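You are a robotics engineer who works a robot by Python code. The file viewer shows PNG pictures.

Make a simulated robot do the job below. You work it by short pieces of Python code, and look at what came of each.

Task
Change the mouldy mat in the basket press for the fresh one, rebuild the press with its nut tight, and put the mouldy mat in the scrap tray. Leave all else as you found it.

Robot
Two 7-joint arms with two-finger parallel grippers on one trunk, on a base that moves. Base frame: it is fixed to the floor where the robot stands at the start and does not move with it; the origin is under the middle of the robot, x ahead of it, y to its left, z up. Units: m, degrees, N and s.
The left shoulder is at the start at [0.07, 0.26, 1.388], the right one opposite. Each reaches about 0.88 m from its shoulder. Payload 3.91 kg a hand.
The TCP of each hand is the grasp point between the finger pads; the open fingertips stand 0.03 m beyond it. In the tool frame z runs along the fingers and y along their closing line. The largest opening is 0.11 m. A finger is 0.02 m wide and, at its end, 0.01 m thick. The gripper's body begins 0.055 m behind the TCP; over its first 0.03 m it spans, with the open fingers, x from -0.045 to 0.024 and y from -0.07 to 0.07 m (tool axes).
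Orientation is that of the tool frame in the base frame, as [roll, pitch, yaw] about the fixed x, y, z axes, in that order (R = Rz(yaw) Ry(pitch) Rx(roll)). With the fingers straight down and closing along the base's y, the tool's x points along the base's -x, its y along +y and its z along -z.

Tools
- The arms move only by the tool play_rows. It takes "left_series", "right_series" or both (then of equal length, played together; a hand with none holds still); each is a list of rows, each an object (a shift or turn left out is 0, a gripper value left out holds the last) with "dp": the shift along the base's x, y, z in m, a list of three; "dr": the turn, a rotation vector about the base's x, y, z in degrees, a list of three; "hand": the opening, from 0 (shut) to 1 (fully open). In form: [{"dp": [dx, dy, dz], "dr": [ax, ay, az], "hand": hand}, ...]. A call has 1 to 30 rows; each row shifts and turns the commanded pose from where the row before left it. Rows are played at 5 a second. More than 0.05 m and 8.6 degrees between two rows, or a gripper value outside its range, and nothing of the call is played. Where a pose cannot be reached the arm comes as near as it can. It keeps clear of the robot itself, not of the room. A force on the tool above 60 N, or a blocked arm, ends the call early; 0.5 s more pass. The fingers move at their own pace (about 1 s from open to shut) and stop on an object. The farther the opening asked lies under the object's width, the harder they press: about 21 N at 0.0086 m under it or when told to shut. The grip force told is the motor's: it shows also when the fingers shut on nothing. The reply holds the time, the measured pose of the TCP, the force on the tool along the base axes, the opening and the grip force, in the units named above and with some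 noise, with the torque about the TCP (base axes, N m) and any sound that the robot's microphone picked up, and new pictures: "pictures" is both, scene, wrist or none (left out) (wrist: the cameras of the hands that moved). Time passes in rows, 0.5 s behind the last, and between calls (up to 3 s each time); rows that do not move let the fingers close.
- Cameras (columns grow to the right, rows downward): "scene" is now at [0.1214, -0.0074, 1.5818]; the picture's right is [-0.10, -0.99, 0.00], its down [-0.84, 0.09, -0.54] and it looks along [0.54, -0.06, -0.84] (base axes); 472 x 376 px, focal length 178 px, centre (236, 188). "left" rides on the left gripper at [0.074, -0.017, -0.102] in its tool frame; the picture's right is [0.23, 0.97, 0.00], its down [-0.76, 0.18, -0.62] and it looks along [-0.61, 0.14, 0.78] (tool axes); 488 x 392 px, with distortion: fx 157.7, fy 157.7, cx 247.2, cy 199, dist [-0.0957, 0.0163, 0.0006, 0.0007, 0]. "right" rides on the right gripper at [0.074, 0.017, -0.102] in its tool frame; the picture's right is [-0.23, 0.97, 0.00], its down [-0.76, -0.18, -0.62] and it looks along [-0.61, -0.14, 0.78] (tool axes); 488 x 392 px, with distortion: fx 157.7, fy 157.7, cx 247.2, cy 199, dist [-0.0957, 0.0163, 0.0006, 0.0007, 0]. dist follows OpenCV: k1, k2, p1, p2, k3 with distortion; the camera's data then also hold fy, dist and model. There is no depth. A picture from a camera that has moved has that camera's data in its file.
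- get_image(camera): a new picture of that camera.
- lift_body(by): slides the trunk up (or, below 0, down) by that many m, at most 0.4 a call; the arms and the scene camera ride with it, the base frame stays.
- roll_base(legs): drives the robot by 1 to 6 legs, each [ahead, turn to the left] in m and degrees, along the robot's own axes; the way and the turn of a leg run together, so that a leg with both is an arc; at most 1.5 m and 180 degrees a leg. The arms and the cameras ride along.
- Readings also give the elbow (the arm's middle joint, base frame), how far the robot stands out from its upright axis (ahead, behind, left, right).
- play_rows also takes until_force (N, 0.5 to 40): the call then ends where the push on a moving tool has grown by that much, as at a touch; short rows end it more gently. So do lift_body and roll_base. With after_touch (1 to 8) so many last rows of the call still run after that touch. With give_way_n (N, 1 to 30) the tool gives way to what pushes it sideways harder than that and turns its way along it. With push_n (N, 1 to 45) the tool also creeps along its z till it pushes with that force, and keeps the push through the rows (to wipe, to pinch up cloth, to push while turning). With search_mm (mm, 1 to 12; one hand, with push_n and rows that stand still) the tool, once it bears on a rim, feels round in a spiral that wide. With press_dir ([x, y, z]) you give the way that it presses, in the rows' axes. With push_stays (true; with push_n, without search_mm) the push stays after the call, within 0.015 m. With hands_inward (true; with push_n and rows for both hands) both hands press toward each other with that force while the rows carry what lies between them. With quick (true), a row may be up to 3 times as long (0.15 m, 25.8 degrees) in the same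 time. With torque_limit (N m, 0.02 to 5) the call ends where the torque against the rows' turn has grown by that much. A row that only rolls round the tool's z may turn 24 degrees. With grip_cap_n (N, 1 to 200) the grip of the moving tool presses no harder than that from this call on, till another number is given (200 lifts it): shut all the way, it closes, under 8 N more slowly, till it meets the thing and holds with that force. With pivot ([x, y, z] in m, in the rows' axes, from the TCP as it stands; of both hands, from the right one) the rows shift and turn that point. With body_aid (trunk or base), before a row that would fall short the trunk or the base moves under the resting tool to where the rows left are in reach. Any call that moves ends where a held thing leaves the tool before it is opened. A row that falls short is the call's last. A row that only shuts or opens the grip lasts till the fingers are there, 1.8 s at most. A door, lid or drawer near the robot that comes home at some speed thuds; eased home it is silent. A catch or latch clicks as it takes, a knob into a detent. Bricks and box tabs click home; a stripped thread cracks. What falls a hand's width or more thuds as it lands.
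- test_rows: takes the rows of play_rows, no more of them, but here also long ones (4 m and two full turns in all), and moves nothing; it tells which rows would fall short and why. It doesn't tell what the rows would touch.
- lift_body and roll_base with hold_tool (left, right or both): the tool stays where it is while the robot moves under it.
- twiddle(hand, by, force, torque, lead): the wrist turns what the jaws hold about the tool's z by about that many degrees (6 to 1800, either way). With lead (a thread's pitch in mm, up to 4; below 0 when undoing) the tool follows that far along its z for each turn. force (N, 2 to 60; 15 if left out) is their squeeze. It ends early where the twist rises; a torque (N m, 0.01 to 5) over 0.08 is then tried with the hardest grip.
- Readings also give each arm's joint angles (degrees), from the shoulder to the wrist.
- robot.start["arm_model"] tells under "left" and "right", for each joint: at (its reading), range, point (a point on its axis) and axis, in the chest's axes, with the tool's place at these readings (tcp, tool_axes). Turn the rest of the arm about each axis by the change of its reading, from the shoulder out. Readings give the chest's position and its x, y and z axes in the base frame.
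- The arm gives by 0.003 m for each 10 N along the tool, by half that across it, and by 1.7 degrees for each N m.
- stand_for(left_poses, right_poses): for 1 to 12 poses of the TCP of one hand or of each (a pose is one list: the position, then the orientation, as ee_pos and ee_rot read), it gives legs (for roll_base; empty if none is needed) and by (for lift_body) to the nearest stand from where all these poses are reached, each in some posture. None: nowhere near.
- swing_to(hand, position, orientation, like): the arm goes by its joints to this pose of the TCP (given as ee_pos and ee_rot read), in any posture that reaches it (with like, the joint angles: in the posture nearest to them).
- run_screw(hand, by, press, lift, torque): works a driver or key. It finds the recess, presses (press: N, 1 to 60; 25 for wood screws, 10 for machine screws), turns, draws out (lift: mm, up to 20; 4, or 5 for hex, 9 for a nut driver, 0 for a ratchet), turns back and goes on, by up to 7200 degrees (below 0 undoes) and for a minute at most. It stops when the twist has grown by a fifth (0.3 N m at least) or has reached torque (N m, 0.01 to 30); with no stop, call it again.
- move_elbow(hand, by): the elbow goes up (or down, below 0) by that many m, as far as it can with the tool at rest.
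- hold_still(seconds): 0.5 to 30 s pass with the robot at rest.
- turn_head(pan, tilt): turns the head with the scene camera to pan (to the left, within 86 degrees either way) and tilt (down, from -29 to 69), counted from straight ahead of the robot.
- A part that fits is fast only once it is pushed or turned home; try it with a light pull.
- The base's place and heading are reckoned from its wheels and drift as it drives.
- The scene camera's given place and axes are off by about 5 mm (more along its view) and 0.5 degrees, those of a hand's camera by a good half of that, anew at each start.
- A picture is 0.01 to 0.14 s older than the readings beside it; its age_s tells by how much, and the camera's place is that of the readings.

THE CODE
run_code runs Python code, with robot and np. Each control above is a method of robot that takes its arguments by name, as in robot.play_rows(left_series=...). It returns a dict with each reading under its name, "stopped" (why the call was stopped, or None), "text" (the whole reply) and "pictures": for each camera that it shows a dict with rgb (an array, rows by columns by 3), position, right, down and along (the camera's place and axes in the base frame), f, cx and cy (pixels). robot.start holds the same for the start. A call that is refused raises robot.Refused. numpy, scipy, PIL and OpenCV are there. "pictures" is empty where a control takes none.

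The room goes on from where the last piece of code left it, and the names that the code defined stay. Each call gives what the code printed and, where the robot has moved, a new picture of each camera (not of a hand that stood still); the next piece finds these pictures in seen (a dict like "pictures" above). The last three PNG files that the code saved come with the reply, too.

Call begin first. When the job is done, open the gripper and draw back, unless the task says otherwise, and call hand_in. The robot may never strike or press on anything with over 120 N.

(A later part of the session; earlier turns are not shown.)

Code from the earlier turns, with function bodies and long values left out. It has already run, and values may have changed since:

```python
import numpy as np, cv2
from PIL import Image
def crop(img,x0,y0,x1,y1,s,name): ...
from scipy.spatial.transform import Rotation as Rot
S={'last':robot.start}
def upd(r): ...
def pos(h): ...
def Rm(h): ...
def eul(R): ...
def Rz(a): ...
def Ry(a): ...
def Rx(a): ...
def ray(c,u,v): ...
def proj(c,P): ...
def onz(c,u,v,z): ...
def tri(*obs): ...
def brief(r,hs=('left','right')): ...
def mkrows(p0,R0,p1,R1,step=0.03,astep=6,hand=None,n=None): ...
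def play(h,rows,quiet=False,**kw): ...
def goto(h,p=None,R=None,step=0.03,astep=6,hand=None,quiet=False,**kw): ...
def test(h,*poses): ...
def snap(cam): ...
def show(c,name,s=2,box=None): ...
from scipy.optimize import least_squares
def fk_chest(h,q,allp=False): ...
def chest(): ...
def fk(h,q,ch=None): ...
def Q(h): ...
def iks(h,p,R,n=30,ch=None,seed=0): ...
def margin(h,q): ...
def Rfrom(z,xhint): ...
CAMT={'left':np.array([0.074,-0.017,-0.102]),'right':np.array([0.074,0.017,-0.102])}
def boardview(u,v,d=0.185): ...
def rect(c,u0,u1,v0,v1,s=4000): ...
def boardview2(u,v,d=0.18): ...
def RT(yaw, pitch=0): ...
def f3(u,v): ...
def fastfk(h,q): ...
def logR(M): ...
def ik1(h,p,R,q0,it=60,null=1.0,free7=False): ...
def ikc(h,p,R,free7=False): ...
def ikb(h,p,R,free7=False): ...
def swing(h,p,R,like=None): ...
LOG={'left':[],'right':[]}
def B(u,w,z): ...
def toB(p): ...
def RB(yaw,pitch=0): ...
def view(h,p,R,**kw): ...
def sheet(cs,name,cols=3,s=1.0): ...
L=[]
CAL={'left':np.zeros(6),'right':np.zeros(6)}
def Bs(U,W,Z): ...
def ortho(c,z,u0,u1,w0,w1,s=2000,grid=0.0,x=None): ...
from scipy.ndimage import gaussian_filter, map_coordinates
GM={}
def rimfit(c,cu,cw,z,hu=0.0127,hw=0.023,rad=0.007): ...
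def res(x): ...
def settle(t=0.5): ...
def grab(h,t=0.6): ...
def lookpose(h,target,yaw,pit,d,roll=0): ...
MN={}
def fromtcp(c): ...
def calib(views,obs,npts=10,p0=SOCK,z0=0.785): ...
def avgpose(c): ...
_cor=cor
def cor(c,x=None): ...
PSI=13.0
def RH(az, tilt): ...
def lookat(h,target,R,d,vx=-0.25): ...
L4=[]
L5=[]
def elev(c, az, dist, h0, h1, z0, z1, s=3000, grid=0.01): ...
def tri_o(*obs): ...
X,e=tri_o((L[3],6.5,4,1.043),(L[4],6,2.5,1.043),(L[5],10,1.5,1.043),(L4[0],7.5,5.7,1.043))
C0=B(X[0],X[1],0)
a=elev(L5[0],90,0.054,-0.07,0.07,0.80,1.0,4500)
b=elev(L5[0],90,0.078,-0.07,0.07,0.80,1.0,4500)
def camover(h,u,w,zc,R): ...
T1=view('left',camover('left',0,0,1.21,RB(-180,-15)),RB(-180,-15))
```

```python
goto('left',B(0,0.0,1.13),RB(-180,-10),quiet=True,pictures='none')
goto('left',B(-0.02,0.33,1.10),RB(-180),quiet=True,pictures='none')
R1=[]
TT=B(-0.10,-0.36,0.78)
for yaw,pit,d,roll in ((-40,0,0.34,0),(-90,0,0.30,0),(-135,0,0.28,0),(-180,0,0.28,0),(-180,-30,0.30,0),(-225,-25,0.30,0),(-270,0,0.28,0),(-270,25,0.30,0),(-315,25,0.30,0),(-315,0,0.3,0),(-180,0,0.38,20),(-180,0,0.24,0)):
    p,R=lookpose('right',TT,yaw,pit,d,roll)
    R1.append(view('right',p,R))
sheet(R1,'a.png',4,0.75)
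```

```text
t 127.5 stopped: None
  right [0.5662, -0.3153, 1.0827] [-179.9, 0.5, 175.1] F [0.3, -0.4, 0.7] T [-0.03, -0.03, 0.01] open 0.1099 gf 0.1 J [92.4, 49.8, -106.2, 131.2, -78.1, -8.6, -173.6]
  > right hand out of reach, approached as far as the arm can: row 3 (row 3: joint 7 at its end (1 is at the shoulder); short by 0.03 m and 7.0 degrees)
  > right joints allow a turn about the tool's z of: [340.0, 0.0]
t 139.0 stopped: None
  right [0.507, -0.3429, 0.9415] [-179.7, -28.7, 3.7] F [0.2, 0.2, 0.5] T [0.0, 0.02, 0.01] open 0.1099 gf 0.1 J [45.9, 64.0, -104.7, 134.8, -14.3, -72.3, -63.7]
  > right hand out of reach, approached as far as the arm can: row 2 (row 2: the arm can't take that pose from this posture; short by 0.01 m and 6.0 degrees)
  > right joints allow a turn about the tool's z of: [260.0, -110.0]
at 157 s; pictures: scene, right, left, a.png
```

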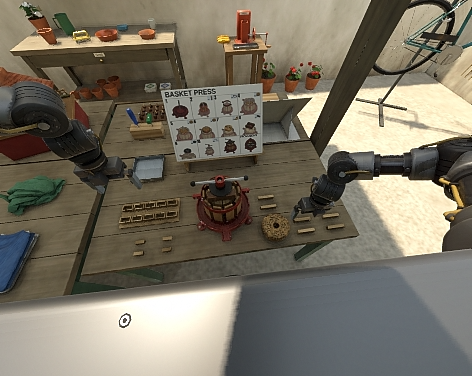

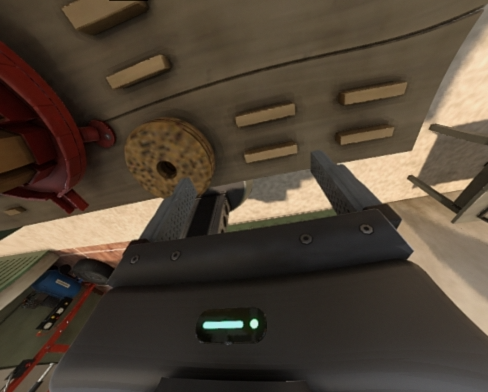

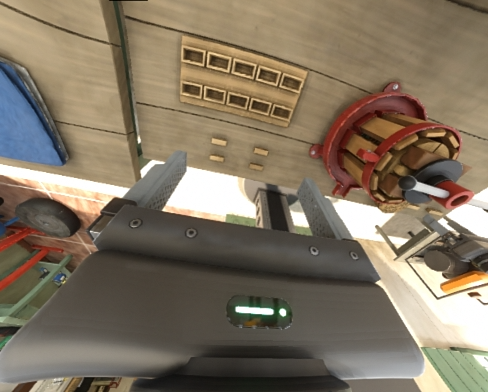

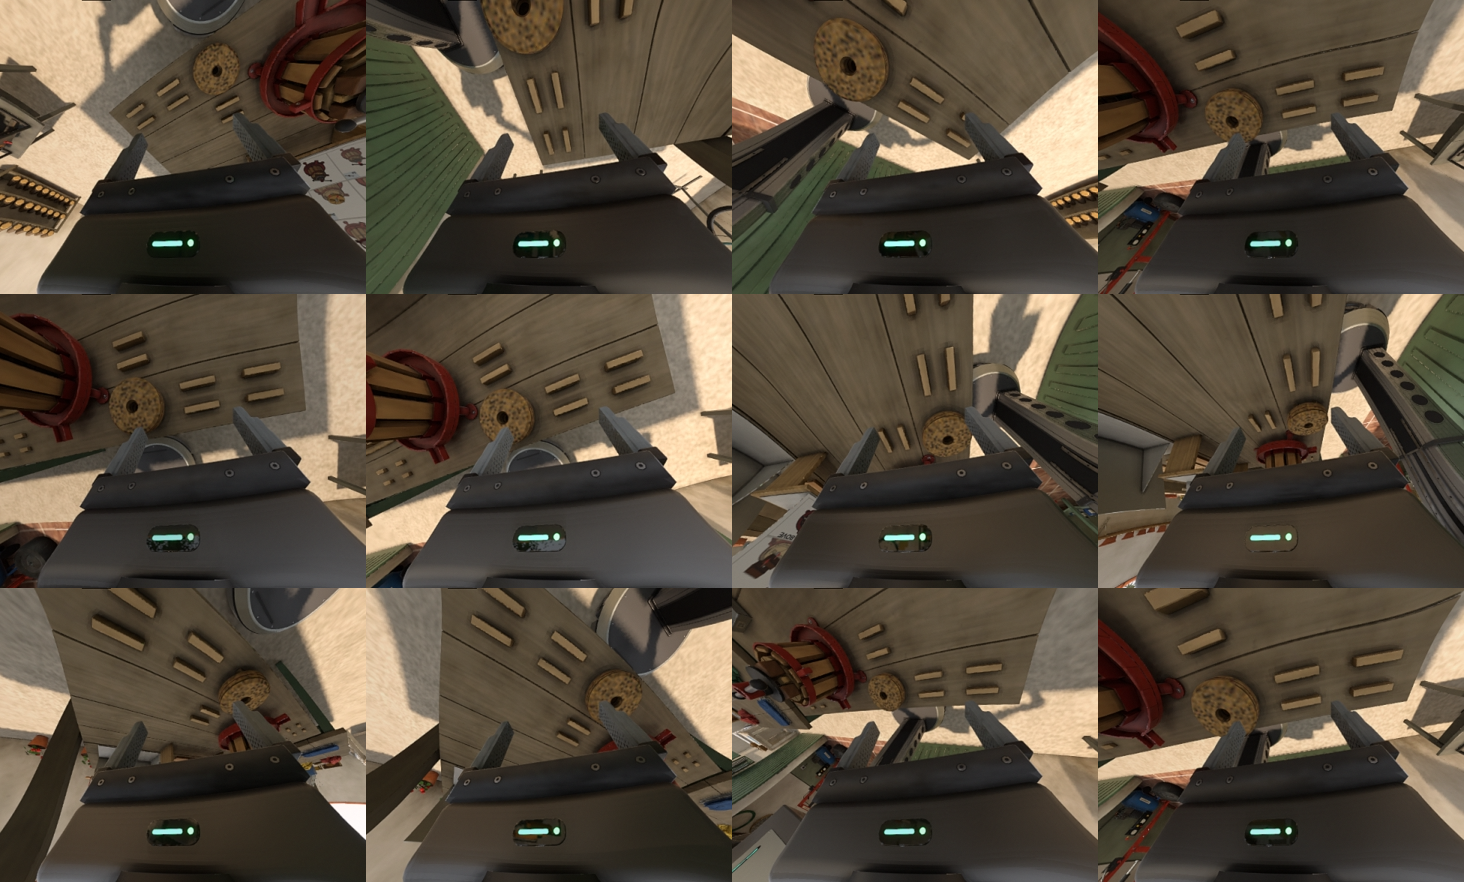

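```python
allR=LOG['right']
MN['right']=(np.mean([c['R'].T@(c['position']-c['tcp']) for c in allR],0),Rot.from_matrix([c['R'].T@np.stack([c['right'],c['down'],c['along']],1) for c in allR]).mean().as_matrix())
print(MN['right'][0])
def br(im,g=0.7): return (255*(im/255.)**g).astype(np.uint8)
sheet([br(ortho(R1[i],0.775,-0.23,0.07,-0.60,-0.12,1600,0.02)) for i in (0,3,4,6,9,11)],'a.png',2)
```

```text
[ 0.0738  0.0171 -0.1024]
at 157 s; pictures: a.png
```

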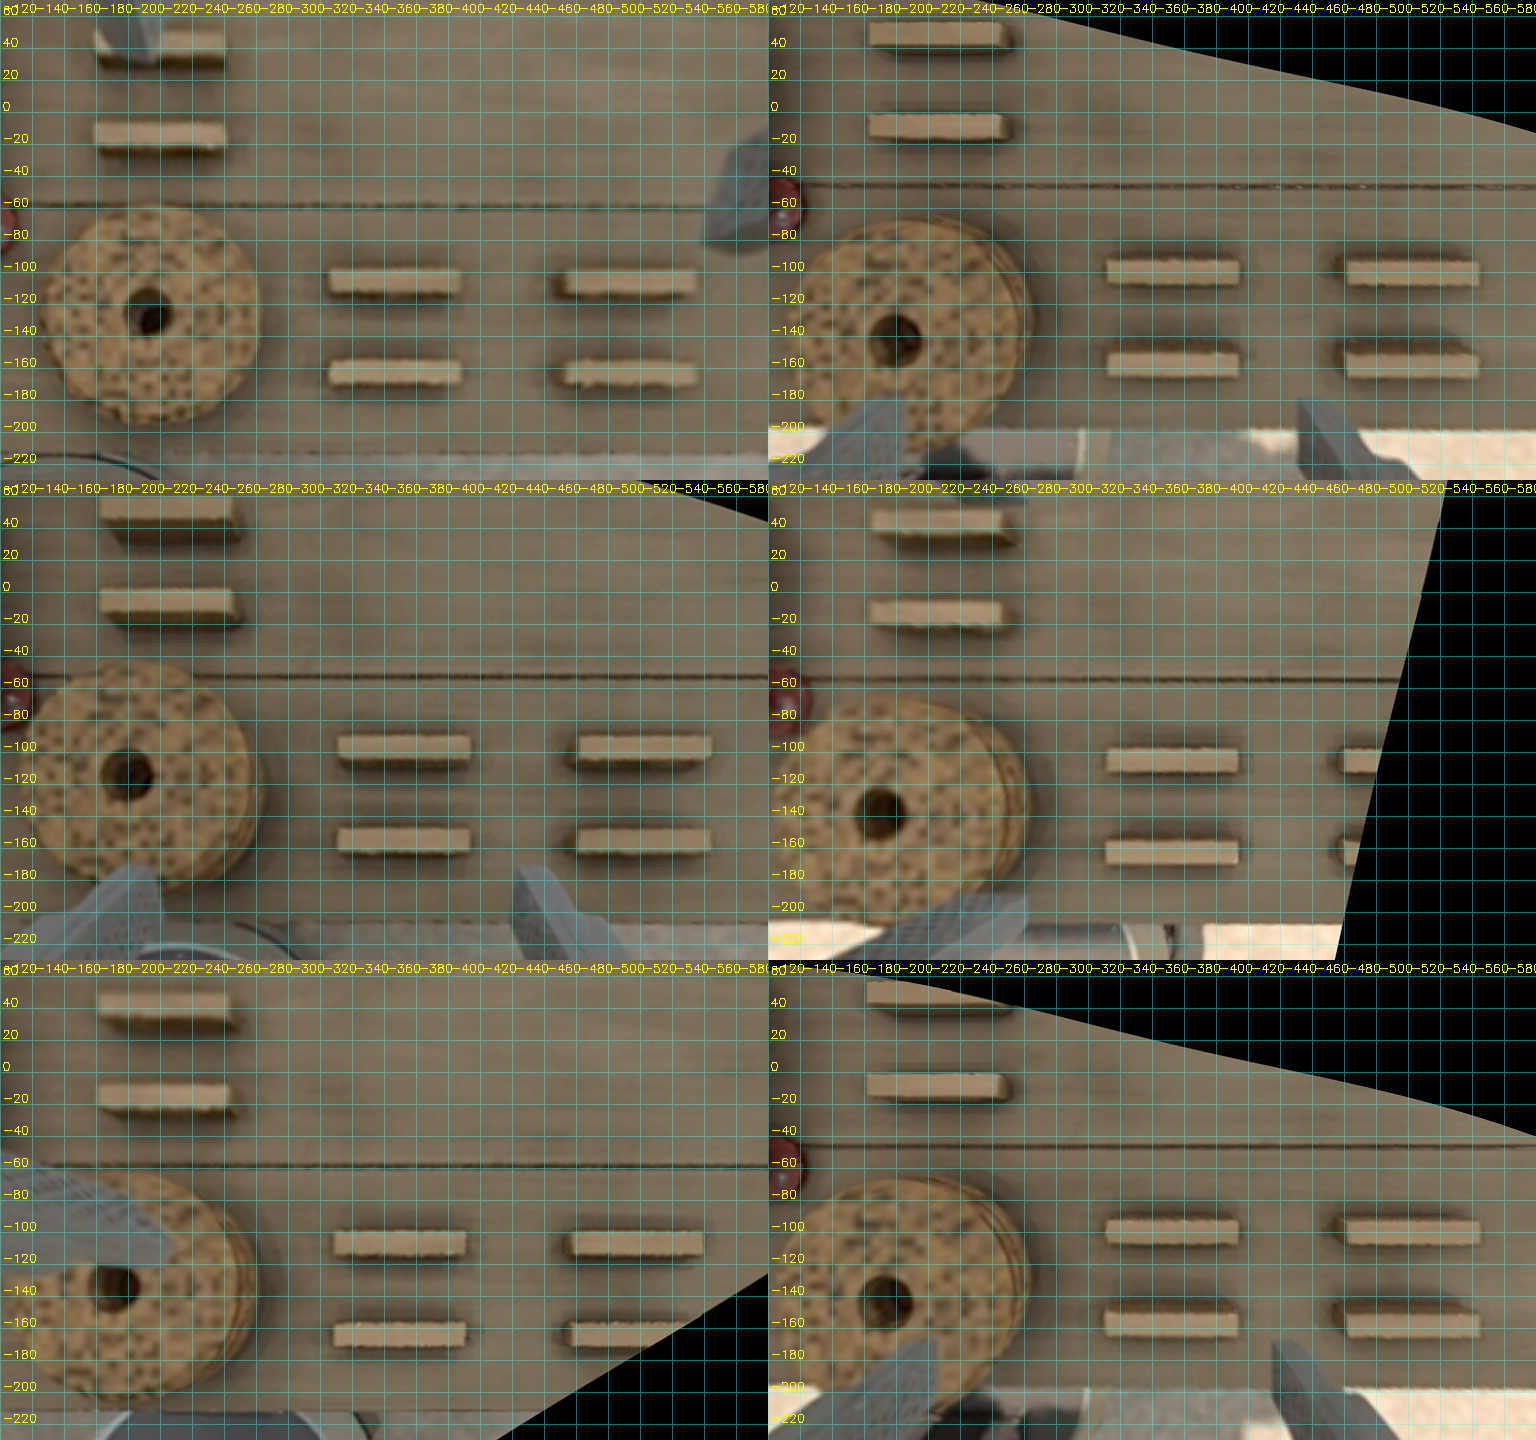

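```python
def batfit(c,cu,cw,z,hu=0.0078,hw=0.0412,rad=0.008):
    s=3000; u0,u1,w0,w1=cu-0.03,cu+0.03,cw-0.06,cw+0.06
    cc=cor(c); uv=proj(cc,Bs(np.array([cu-hu,cu-hu,cu+hu,cu+hu,cu,cu,cu-hu,cu+hu]),np.array([cw-hw,cw+hw,cw-hw,cw+hw,cw-hw,cw+hw,cw,cw]),z))
    if (uv<6).any() or (uv[:,0]>480).any() or (uv[:,1]>385).any() or GM[c['h']][uv[:,1].astype(int),uv[:,0].astype(int)].any(): return None
    g=gaussian_filter(ortho(c,z,u0,u1,w0,w1,s).astype(float)[...,0],2)
    t=np.linspace(-0.9,0.9,25)
    def ring(e): return np.r_[hu+e+0*t,-hu-e+0*t,hu*t*.7,hu*t*.7],np.r_[hw*t,hw*t,hw+e+0*t,-hw-e+0*t]
    ri,ro=ring(-0.0012),ring(0.0012)
    def sc(a,b): return np.mean(map_coordinates(g,[(u1-(cu+a+ri[0]))*s,(w1-(cw+b+ri[1]))*s],order=1)-map_coordinates(g,[(u1-(cu+a+ro[0]))*s,(w1-(cw+b+ro[1]))*s],order=1))
    gr=np.arange(-rad,rad+1e-9,0.001); _,a,b=max((sc(a,b),a,b) for a in gr for b in gr)
    gr=np.arange(-0.001,0.00101,0.0001); v,a,b=max((sc(a+i,b+j),a+i,b+j) for i in gr for j in gr)
    return proj(cc,Bs(cu+a,cw+b,z))[0],v
BAT=[(0.046,-0.204),(-0.011,-0.204),(-0.103,-0.351),(-0.160,-0.351),(-0.103,-0.5),(-0.160,-0.5)]
obsr=[]
for vi,c in enumerate(R1):
    for k,(cu,cw) in enumerate(BAT):
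        o=batfit(c,cu,cw,0.775)
        if o and o[1]>8: obsr.append((vi,k,o[0],o[1]))
cor_new=cor
def calib(views,obs,npts,p0,z0):
    def res(x):
        cs_=[_cor(c,x[:6]) for c in views]; Pk=np.c_[x[7:].reshape(-1,2),np.full(npts,x[6])]
        return np.r_[np.concatenate([proj(cs_[vi],B(*Pk[k]))[0]-uv for vi,k,uv,_ in obs]),x[:3]/0.003*0.4,x[3:6]/0.006*0.4]
    x0=np.r_[np.zeros(6),z0,np.array(p0).ravel()]
    s=least_squares(res,x0,loss='soft_l1',f_scale=0.5,x_scale=0.001); print('rms',np.sqrt(np.mean(res(x0)**2)),np.sqrt(np.mean(s.fun**2)),len(obs))
    print(s.x[:3]*1000,np.degrees(s.x[3:6]),s.x[6]); print(s.x[7:].reshape(-1,2))
    return s
s5=calib([avgpose(c) for c in R1],obsr,6,BAT,0.775)
CAL['right']=s5.x[:6]
c=R1[3]
im=cv2.resize(c['rgb'][130:240,140:390],None,fx=5,fy=5,interpolation=cv2.INTER_CUBIC)
for x,col in ((np.zeros(6),(255,0,0)),(s5.x[:6],(0,255,0))):
    cc=_cor(fromtcp(c),x)
    for sx in (-1,1):
        for y in (-0.065,-0.055,0.055,0.065):
            uv=proj(cc,c['tcp']+c['R']@np.array([0.01*sx,y,0.03]))[0]
            cv2.circle(im,(int((uv[0]-140+0.5)*5),int((uv[1]-130+0.5)*5)),3,col,-1)
Image.fromarray(br(im)).save('a.png')
for az,tilt in ((90,75),(60,75),(45,80)):
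    p=B(-0.13,-0.205,0.83)-Rz(PSI+az)@np.array([0.12,0,0]); print(az,toB(p),[(q.round(),round(m)) for q,m in ikb('right',p,RH(az,tilt))][:2])
print(Q('right'))
```

```text
rms 3.583384357909515 0.6014272174494312 58
[-1.2873  2.2542  2.2622] [-0.1011  0.1368 -0.062 ] 0.777988484670466
[[ 0.0443 -0.2126]
 [-0.0125 -0.2132]
 [-0.1025 -0.3588]
 [-0.1596 -0.359 ]
 [-0.1025 -0.5066]
 [-0.1593 -0.5052]]
90 [-0.13  -0.325  0.83 ] [(array([  39.,   43., -110.,   49.,   20.,   72., -134.]), 37), (array([  38.,   42., -113.,   47.,   31.,   72., -126.]), 34)]
60 [-0.19   -0.3089  0.83  ] [(array([  19.,   54.,  -97.,   76.,   35.,   39., -133.]), 39), (array([-10.,  31.,   2.,  68., -69.,  26., 165.]), 7)]
45 [-0.2149 -0.2899  0.83  ] [(array([   3.,   50.,  -85.,   80.,   46.,   32., -135.]), 37), (array([-21.,  18.,  17.,  75., -66.,  24., 164.]), 8)]
[  70.8   49.6 -109.1  110.   -61.4  -22.6  -35.4]
at 157 s; pictures: a.png
```

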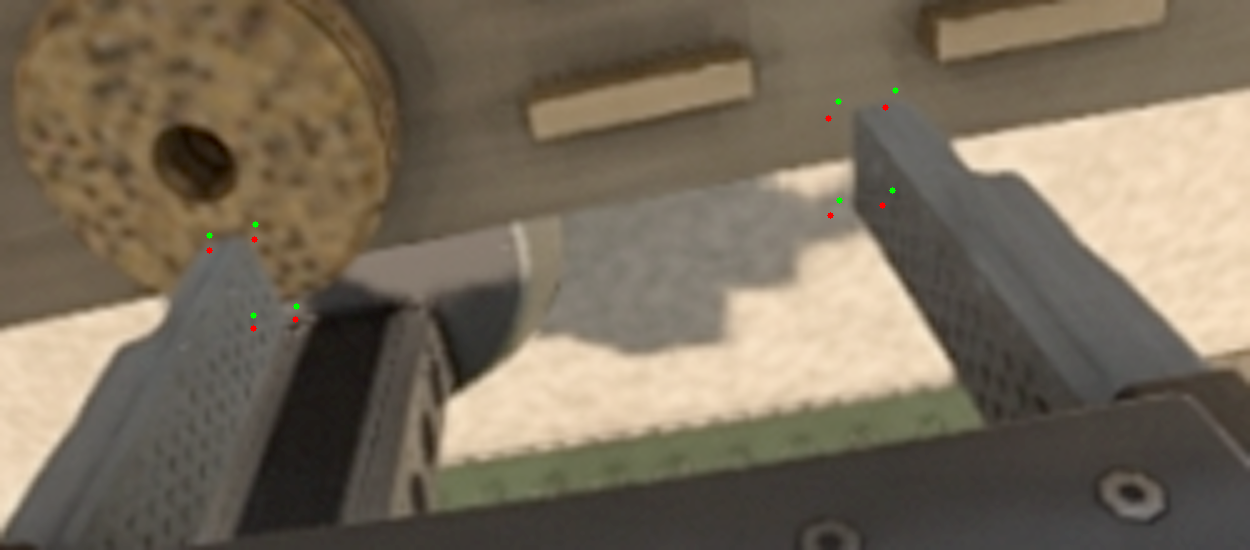

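```python
BAT=[tuple(x) for x in s5.x[7:].reshape(-1,2)]
for it in range(2):
    obsr=[]
    for vi,c in enumerate(R1):
        for k,(cu,cw) in enumerate(BAT):
            o=batfit(c,cu,cw,s5.x[6],rad=0.007)
            if o and o[1]>8: obsr.append((vi,k,o[0],o[1]))
    s5=calib([avgpose(c) for c in R1],obsr,6,BAT,s5.x[6]); CAL['right']=s5.x[:6]; BAT=[tuple(x) for x in s5.x[7:].reshape(-1,2)]
c=R1[3]
im=cv2.resize(c['rgb'][130:240,140:390],None,fx=5,fy=5,interpolation=cv2.INTER_CUBIC)
for x,col in ((np.zeros(6),(255,0,0)),(s5.x[:6],(0,255,0))):
    cc=_cor(fromtcp(c),x)
    for sx in (-1,1):
        for y in (-0.065,-0.055,0.055,0.065):
            uv=proj(cc,c['tcp']+c['R']@np.array([0.01*sx,y,0.03]))[0]
            cv2.circle(im,(int((uv[0]-140+0.5)*5),int((uv[1]-130+0.5)*5)),3,col,-1)
Image.fromarray(br(im)).save('a.png')
```

```text
rms 3.531346704190395 0.6388955848636462 58
[0.5489 2.2721 3.804 ] [-0.0812 -0.1222 -0.1026] 0.7784699901555738
[[ 0.0432 -0.2216]
 [-0.0133 -0.2221]
 [-0.1031 -0.3647]
 [-0.1598 -0.3641]
 [-0.1028 -0.5134]
 [-0.1597 -0.5117]]
rms 2.9804861002946166 0.2820736901111873 57
[-1.4091  1.3137  3.3093] [-0.2352 -0.0072 -0.1511] 0.7795393781220242
[[ 0.043  -0.2242]
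 [-0.0131 -0.2241]
 [-0.1023 -0.3696]
 [-0.1588 -0.3696]
 [-0.1022 -0.5158]
 [-0.1588 -0.5161]]
at 157 s; pictures: a.png
```

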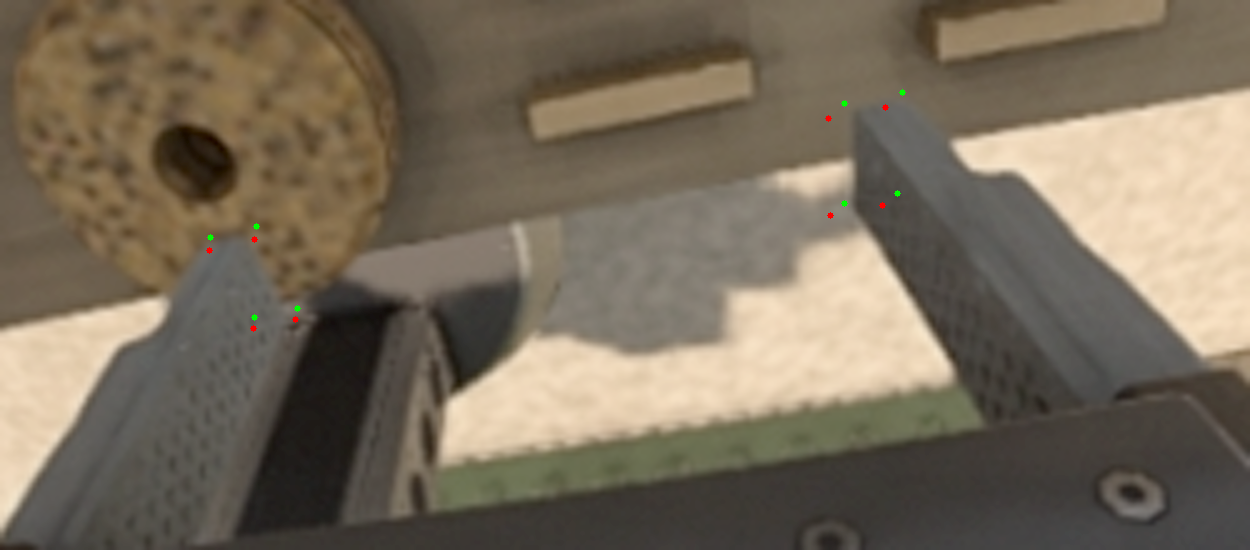

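```python
goto('right',B(-0.13,-0.37,0.92),RB(-270),quiet=True,pictures='none',astep=8)
print([(q.round(),round(m)) for q,m in ikb('right',B(-0.13,-0.33,0.825),RB(-270,45))][:2],Q('right'))
M1=view('right',B(-0.13,-0.34,0.87),RB(-270,40))
M2=view('right',B(-0.13,-0.32,0.825),RB(-270,45))
brief(S['last'],('right',))
show(M2,'a.png',6,(150,90,350,230))
```

```text
[(array([ 46.,  53., -99.,  77., -27.,  28.,  19.]), 48), (array([ 38.,  53., -83.,  75., -38.,  25.,  12.]), 46)] [  66.7   54.6 -101.4  109.3  -64.6  -22.3   49.1]
t 162.9 stopped: None
  right [0.5698, -0.3179, 0.825] [179.9, 44.7, -77.0] F [0.1, -0.5, 0.7] T [0.01, 0.0, 0.03] open 0.1099 gf 0.0 J [44.3, 52.9, -94.9, 78.5, -29.4, 25.5, 18.2]
at 163 s; pictures: scene, right, a.png
```

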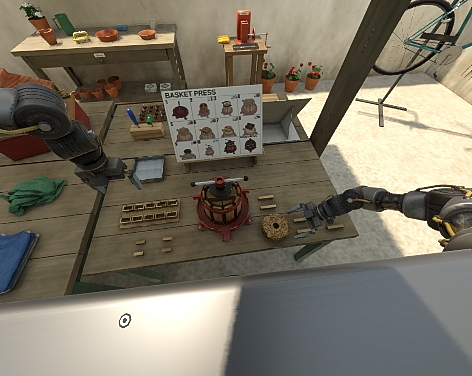

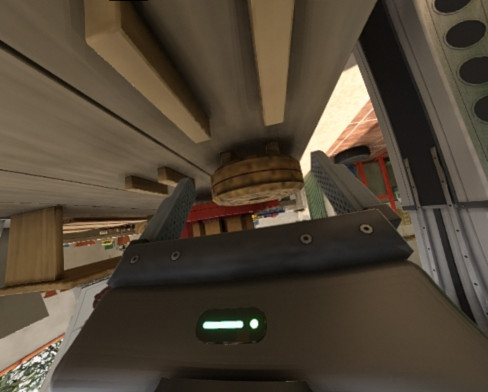

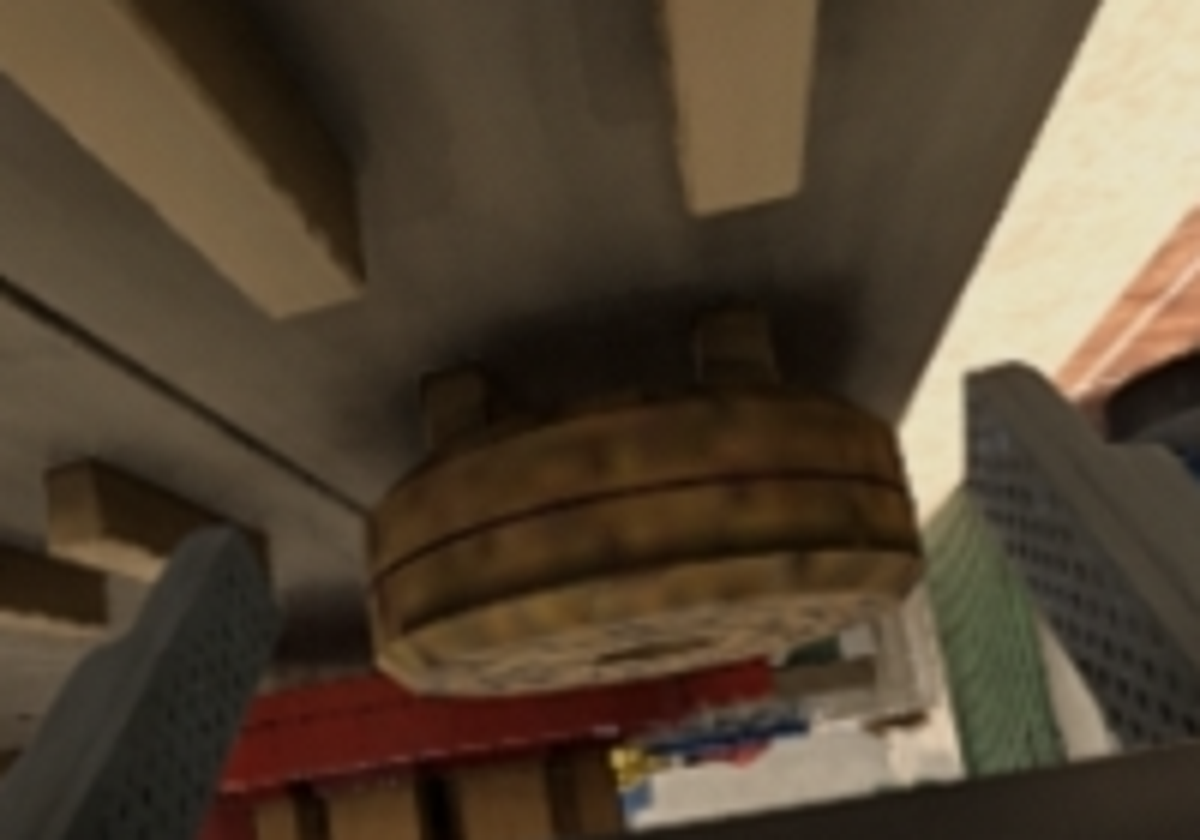

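```python
goto('right',B(-0.13,-0.34,0.92),RB(-270,10),quiet=True,pictures='none')
a=elev(M2,-90,0.224,-0.21,-0.05,0.75,0.84,6000); b=elev(M2,-90,0.283,-0.21,-0.05,0.75,0.84,6000)
Image.fromarray(np.vstack([a,b])).save('a.png')
print(toB(cor(M2)['position']))
sheet([br(ortho(R1[i],0.818,-0.21,-0.05,-0.305,-0.145,3000,0.02)) for i in (0,2,4,6,10,11)],'b.png',3)
```

```text
[-0.1458 -0.4415  0.8465]
at 165 s; pictures: scene, right, a.png, b.png
```

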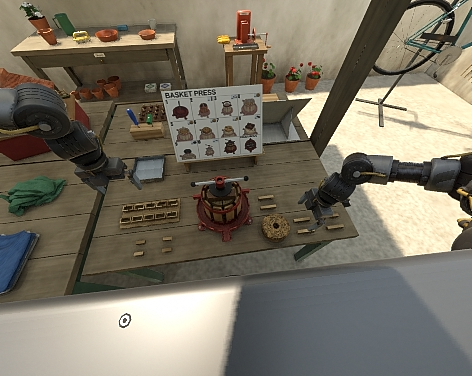

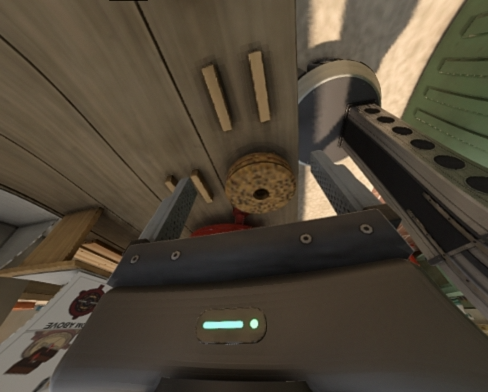

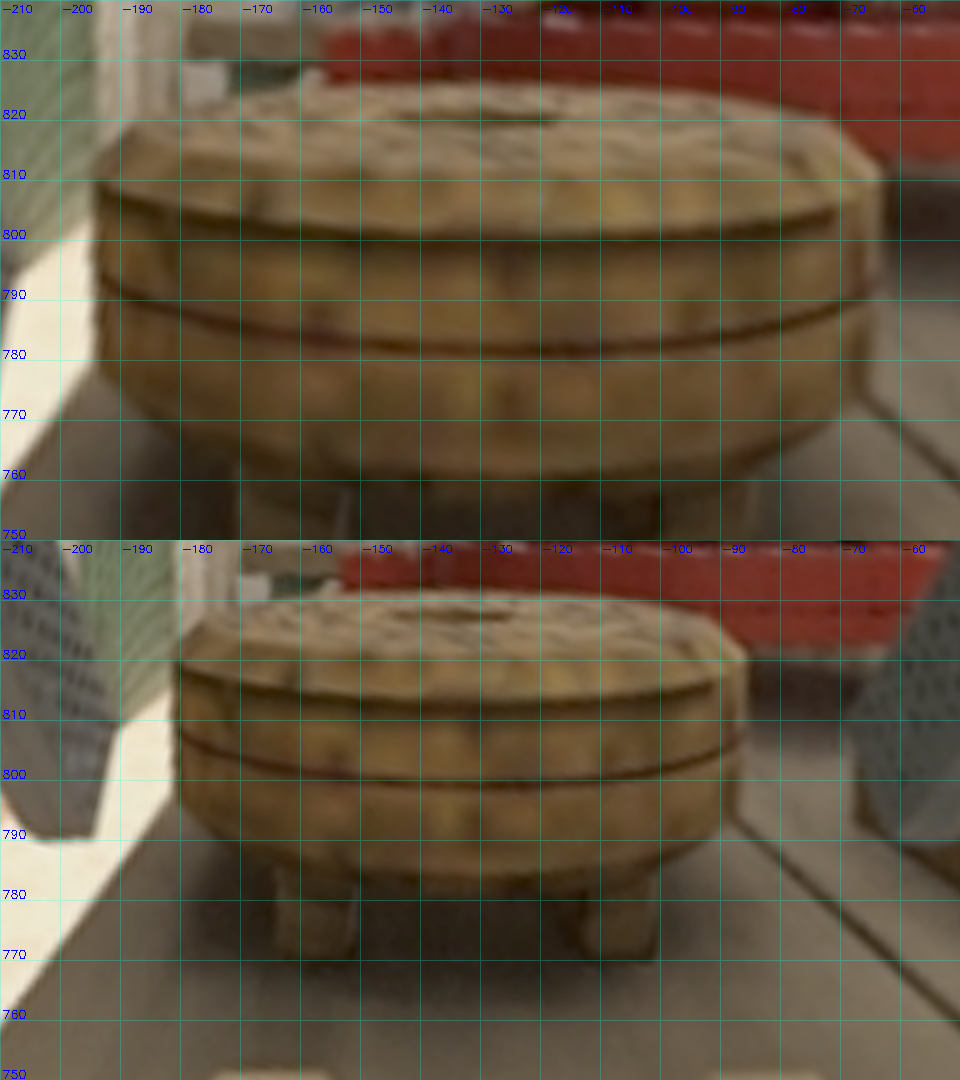

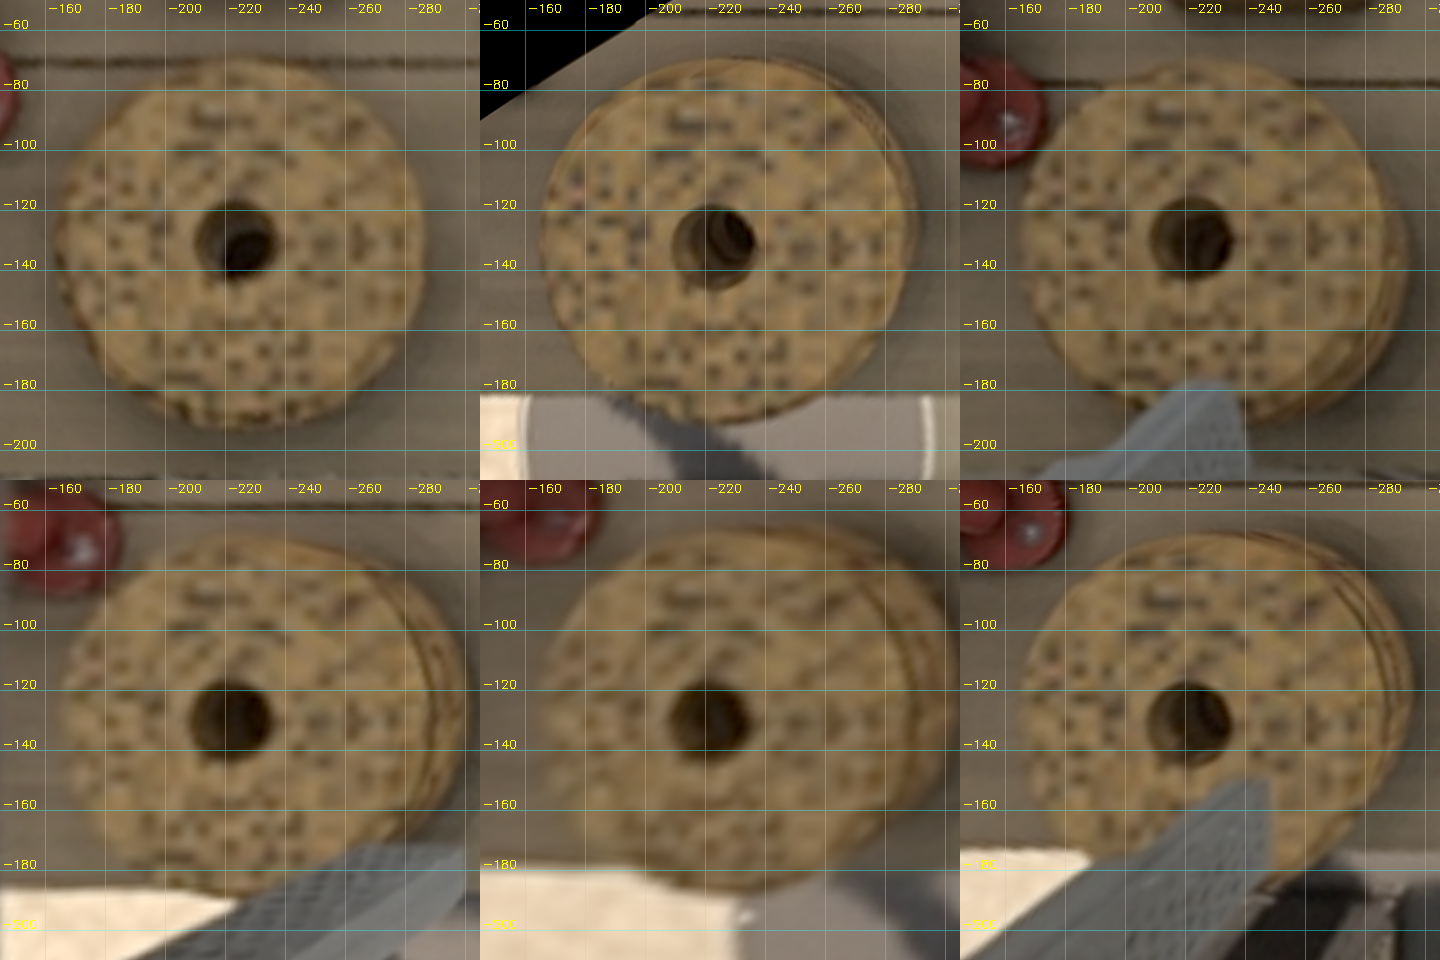

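```python
def tcp_cam(c):
    t,M=MN[c['h']]; Mc=np.stack([c['right'],c['down'],c['along']],1); R=Mc@M.T
    return c['position']-R@t,R
goto('right',B(-0.05,-0.25,1.10),RB(90),quiet=True,pictures='none')
for k in range(4):
    d=[[0.04,0,0],[0,-0.04,0],[0,0,0.03],[-0.04,0,0]][k]
    play('right',[{'dp':d}],quiet=True,pictures='none'); play('right',[{'dp':[-x for x in d]}],quiet=True,pictures='none')
    p1=toB(pos('right')); c=grab('right'); print(p1,toB(c['tcp']),toB(tcp_cam(c)[0]),toB(fk('right',Q('right'))[0]),S['last']['chest position'])
```

```text
[-0.0466 -0.2493  1.0986] [-0.0465 -0.2494  1.0986] [-0.0473 -0.2505  1.0977] [-0.0476 -0.2499  1.0991] [0.127, -0.0869, 1.3891]
[-0.0472 -0.2488  1.0996] [-0.047  -0.2486  1.0994] [-0.0466 -0.2478  1.0998] [-0.0477 -0.2489  1.1009] [0.1258, -0.0872, 1.3891]
[-0.0462 -0.2509  1.0971] [-0.046  -0.2513  1.0971] [-0.0461 -0.2488  1.0984] [-0.0468 -0.2482  1.0986] [0.1262, -0.0863, 1.3881]
[-0.0464 -0.2488  1.1   ] [-0.0462 -0.2487  1.1   ] [-0.0463 -0.2494  1.1003] [-0.0457 -0.25    1.0994] [0.1273, -0.0867, 1.3915]
at 178 s; pictures: scene, right
```

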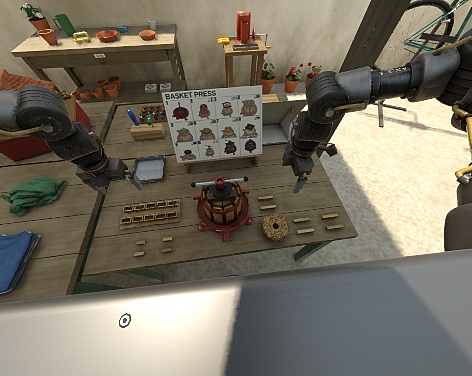

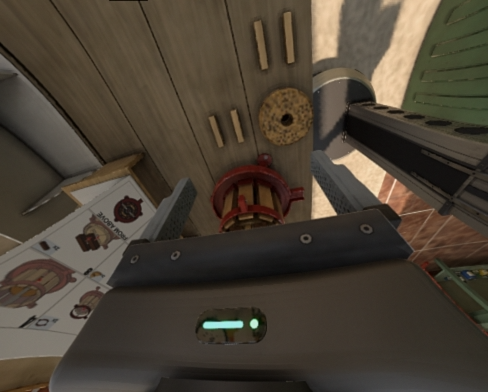

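```python
G=[cv2.cvtColor(c['rgb'],cv2.COLOR_RGB2GRAY).astype(np.float32)[10:200,190:310] for c in LOG['right'][-4:]]
for g in G[1:]:
    Wm=np.eye(2,3,dtype=np.float32); cc,Wm=cv2.findTransformECC(G[0],g,Wm,cv2.MOTION_TRANSLATION); print(round(cc,4),Wm[:,2], 'px; 1 px is about 2.5 mm')
for c in LOG['right'][-4:]: print(eul(c['R']),eul(tcp_cam(c)[1]))
```

```text
0.995 [ 0.5007 -1.0643] px; 1 px is about 2.5 mm
0.9843 [ 0.8371 -0.4655] px; 1 px is about 2.5 mm
0.9828 [ 0.7982 -0.4877] px; 1 px is about 2.5 mm
[179.7   0.4 -77.2] [179.6487   0.4394 -77.254 ]
[179.7   0.4 -77.2] [179.6276   0.4047 -77.1592]
[179.7   0.4 -77.3] [179.6115   0.438  -77.1081]
[179.7   0.4 -77.2] [179.6878   0.42   -77.2149]
at 178 s; pictures: none, as the robot has not moved
```

```python
def F(h): return np.array(S['last'][h+'_contact_force'])@Rz(PSI)
def Tq(h): return np.array(S['last'][h+'_ft_torque'])@Rz(PSI)
def byaw(h):
    R=Rz(-PSI)@Rm(h); return np.degrees(np.arctan2(-R[1,0],-R[0,0]))
def st(h,tag=''):
    r=S['last']; extra=[l for l in r['text'].split('\n') if not l.startswith(('clock','left_','right_','trunk travel','robot x','stands out','chest ','head pan','at ','left joints allow','right joints allow'))]
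    print(tag,h[0],'p',(toB(pos(h))*1000).round(1),'yaw %.1f'%byaw(h),'F',F(h).round(1),'T',Tq(h).round(2),'op',r[h+'_opening'],'gf',r[h+'_finger_force'],r['stopped'] or '',extra or '')
def mv(h,p=None,R=None,**kw):
    kw.setdefault('pictures','none'); r=goto(h,p,R,quiet=True,**kw)
    if 'out of reach' in r['text']: brief(r,(h,))
    return r
def grip(h,w,n=1,**kw):
    kw.setdefault('pictures','none')
    return play(h,[{'hand':float(np.clip(w/0.11,0,1))}]+[{}]*(n-1),quiet=True,**kw)
mv('right',B(-0.025,-0.075,1.10),RB(90),hand=0); st('right')
mv('right',B(-0.025,-0.075,1.045),RB(90),step=0.015); st('right')
for i in range(8):
    play('right',[{'dp':(Rz(PSI)@[0.0015,0,0]).tolist()}]*2,quiet=True,pictures='none'); st('right',i)
    if np.linalg.norm(F('right'))>25: break
```

```text
r p [ -27.7  -74.7 1098.4] yaw 90.1 F [1.2 0.9 0.5] T [ 0.02  0.01 -0.01] op 0.0 gf 16.9  
 r p [ -25.3  -75.8 1044.7] yaw 90.2 F [1.1 0.  0. ] T [ 0.06  0.02 -0.03] op 0.0 gf 16.9  
0 r p [ -22.1  -76.1 1044.1] yaw 90.1 F [-0.1  0.   0. ] T [-0.01  0.03  0.01] op 0.0 gf 16.8  
1 r p [ -19.7  -75.6 1046.2] yaw 90.3 F [-0.4 -0.6 -0.5] T [-0.03 -0.01  0.01] op 0.0 gf 16.1  
2 r p [ -15.8  -75.  1044.8] yaw 90.1 F [0.7 0.1 0.1] T [-0.06  0.    0.02] op 0.0 gf 16.8  
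3 r p [ -14.5  -75.4 1046. ] yaw 90.2 F [-5.3  0.5 -0.3] T [-0.02  0.11  0.  ] op 0.0 gf 16.1  
4 r p [ -12.7  -76.5 1046.1] yaw 90.2 F [-5.6  0.6  0.1] T [-0.    0.12  0.  ] op 0.0 gf 16.7  
5 r p [  -6.3  -77.7 1044.3] yaw 90.2 F [-0.2 -0.3 -0.7] T [-0.01  0.02  0.01] op 0.0 gf 16.0  
6 r p [  -3.2  -76.4 1046.7] yaw 90.1 F [-1.1  0.7 -0.9] T [ 0.01 -0.02  0.05] op 0.0 gf 16.2  
7 r p [  -1.   -75.9 1046.5] yaw 90.1 F [-0.9  0.3  0.3] T [-0.02 -0.01  0.03] op 0.0 gf 16.3
at 187 s; pictures: scene, right
```

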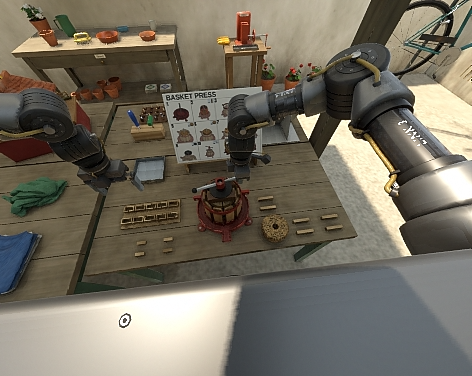

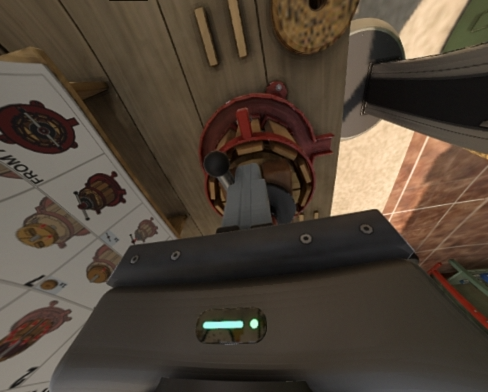

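```python
mv('right',B(-0.008,-0.075,1.045),RB(90))
mv('right',B(-0.008,-0.075,1.10),RB(90))
mv('right',B(0,0.02,1.10),RB(90),hand=1)
c=grab('right')
Image.fromarray(br(ortho(c,1.028,-0.08,0.08,-0.12,0.12,4000,0.02))).save('a.png')
```

```text
at 190 s; pictures: scene, right, a.png
```

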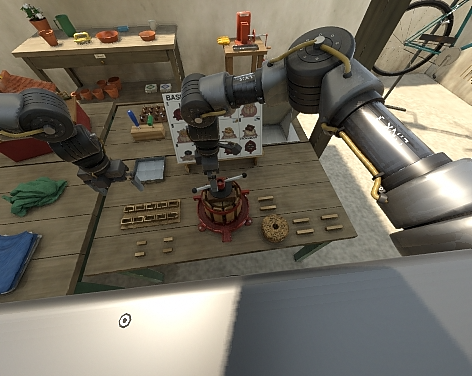

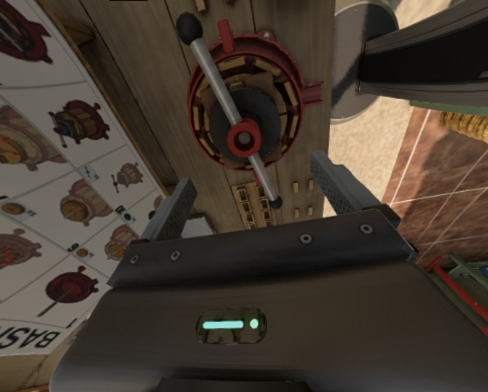

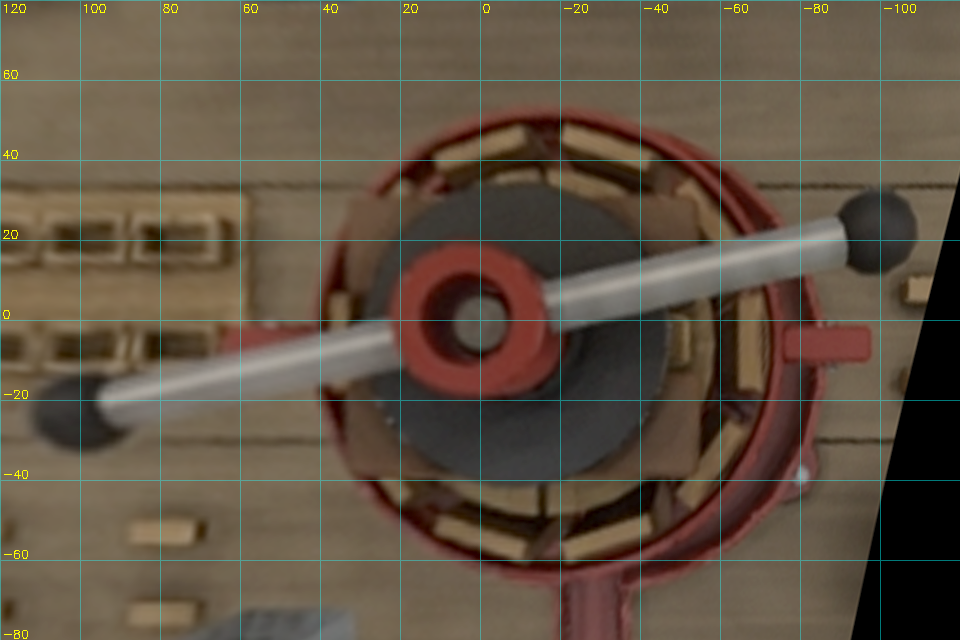

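```python
def turn(h,deg,dz=0.0,step=15,**kw):
    n=int(np.ceil(abs(deg)/step)); kw.setdefault('pictures','none')
    if dz!=0: n=int(np.ceil(abs(deg)/8.5))
    return play(h,[{'dr':[0,0,deg/n],'dp':[0,0,dz/n]}]*n,quiet=True,**kw)
NY=102.8
mv('right',B(0,0,1.085),RB(NY),hand=0.055/0.11); st('right')
mv('right',B(0,0,1.044),RB(NY),step=0.012); st('right')
grip('right',0.0,2); st('right','grip')
for k in range(3):
    turn('right',60,0.0005); st('right',k)
c=grab('right'); print(Q('right'))
```

```text
r p [   1.4    1.9 1085.4] yaw 102.8 F [ 0.7  0.4 -0.8] T [0.   0.   0.02] op 0.0553 gf 0.0  
 r p [  -0.2   -0.3 1041.3] yaw 102.8 F [ 0.1 -0.3 -0.4] T [-0.01  0.    0.02] op 0.0553 gf 0.1  
grip r p [   0.4   -1.8 1040.7] yaw 102.8 F [-0.7 -0.4 -0.7] T [-0.1  -0.04 -0.01] op 0.0342 gf 21.6  
0 r p [   2.    -0.5 1042.2] yaw 163.2 F [ 3.7  0.7 -1.2] T [-0.1   0.19 -0.07] op 0.0342 gf 21.3  
1 r p [   1.5    1.7 1042.9] yaw -137.0 F [ 5.6  5.3 -0.8] T [-0.    0.11 -0.06] op 0.0342 gf 20.7  
2 r p [  -0.1    1.  1044. ] yaw -76.9 F [ 0.7  3.5 -1.5] T [ 0.   -0.17 -0.05] op 0.0342 gf 20.9  
[  98.8   -8.7 -125.5   82.4  -54.3   13.2 -102.5]
at 201 s; pictures: scene, right
```

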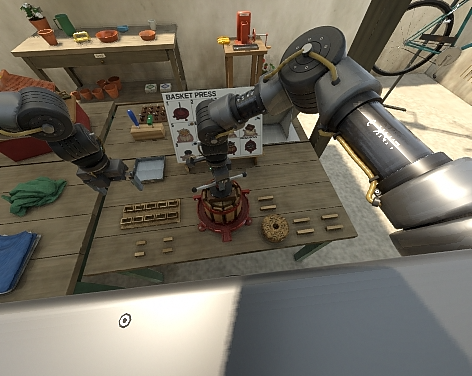

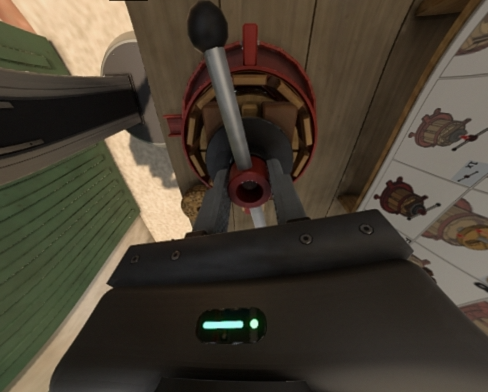

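```python
def est(h):
    c=dict(snap(h)); c['h']=h; p,R=tcp_cam(c)
    return (p+pos(h))/2
def mvf(h,p,R=None,step=0.015,astep=6,hand=None,**kw):
    kw.setdefault('pictures','none'); p0,R0=est(h),Rm(h)
    r=play(h,mkrows(p0,R0,p,R0 if R is None else R,step,astep,hand),quiet=True,**kw)
    if 'out of reach' in r['text']: brief(r,(h,))
    return r
def rel(h,d,step=0.015,hand=None,**kw):
    kw.setdefault('pictures','none'); d=Rz(PSI)@np.array(d,float); n=int(max(1,np.ceil(np.linalg.norm(d)/step)))
    row={'dp':(d/n).tolist()}
    if hand is not None: row['hand']=hand/0.11
    r=play(h,[row]*n,quiet=True,**kw)
    if 'out of reach' in r['text']: brief(r,(h,))
    return r
mv('left',B(-0.017,0.28,1.02),RH(-90,30),astep=8)
mv('left',B(-0.017,0.19,0.945),RH(-90,90),astep=8); st('left')
E=[grab('left')]
NZ=1.046; turns=0.5
def stroke_out(NZ):
    grip('right',0.055); rel('right',[0,0,0.036]); turn('right',-180,step=22.5)
    mvf('right',B(0,0,NZ),RB(NY)); grip('right',0.0,1); st('right','grip')
    turn('right',180,0.0015); st('right','turned')
for k in range(2):
    stroke_out(NZ); NZ+=0.0015; turns+=0.5; E.append(grab('left'))
sheet([elev(c,90,0,-0.04,0.04,0.97,1.07,6000) for c in E],'a.png',3)
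```

```text
l p [-18.8 189.  944.2] yaw 149.1 F [-0.4 -0.3  0.3] T [-0.01 -0.02  0.01] op 0.1101 gf 0.1  
grip r p [  -0.2   -0.6 1044.4] yaw 103.1 F [-1.9 -1.4  0.5] T [0.05 0.05 0.03] op 0.0342 gf 21.0  
turned r p [  -1.5    1.7 1046. ] yaw -76.9 F [-4.5  4.1 -0.7] T [-0.04 -0.08 -0.04] op 0.0342 gf 21.0  
grip r p [   0.7    1.5 1048. ] yaw 102.9 F [-2.8 -0.9  0.5] T [ 0.03  0.02 -0.01] op 0.0339 gf 21.1  
turned r p [  -0.7   -0.  1047.5] yaw -77.3 F [-4.4 -1.2 -2.4] T [-0.03 -0.1  -0.03] op 0.0339 gf 20.7
at 231 s; pictures: scene, right, left, a.png
```

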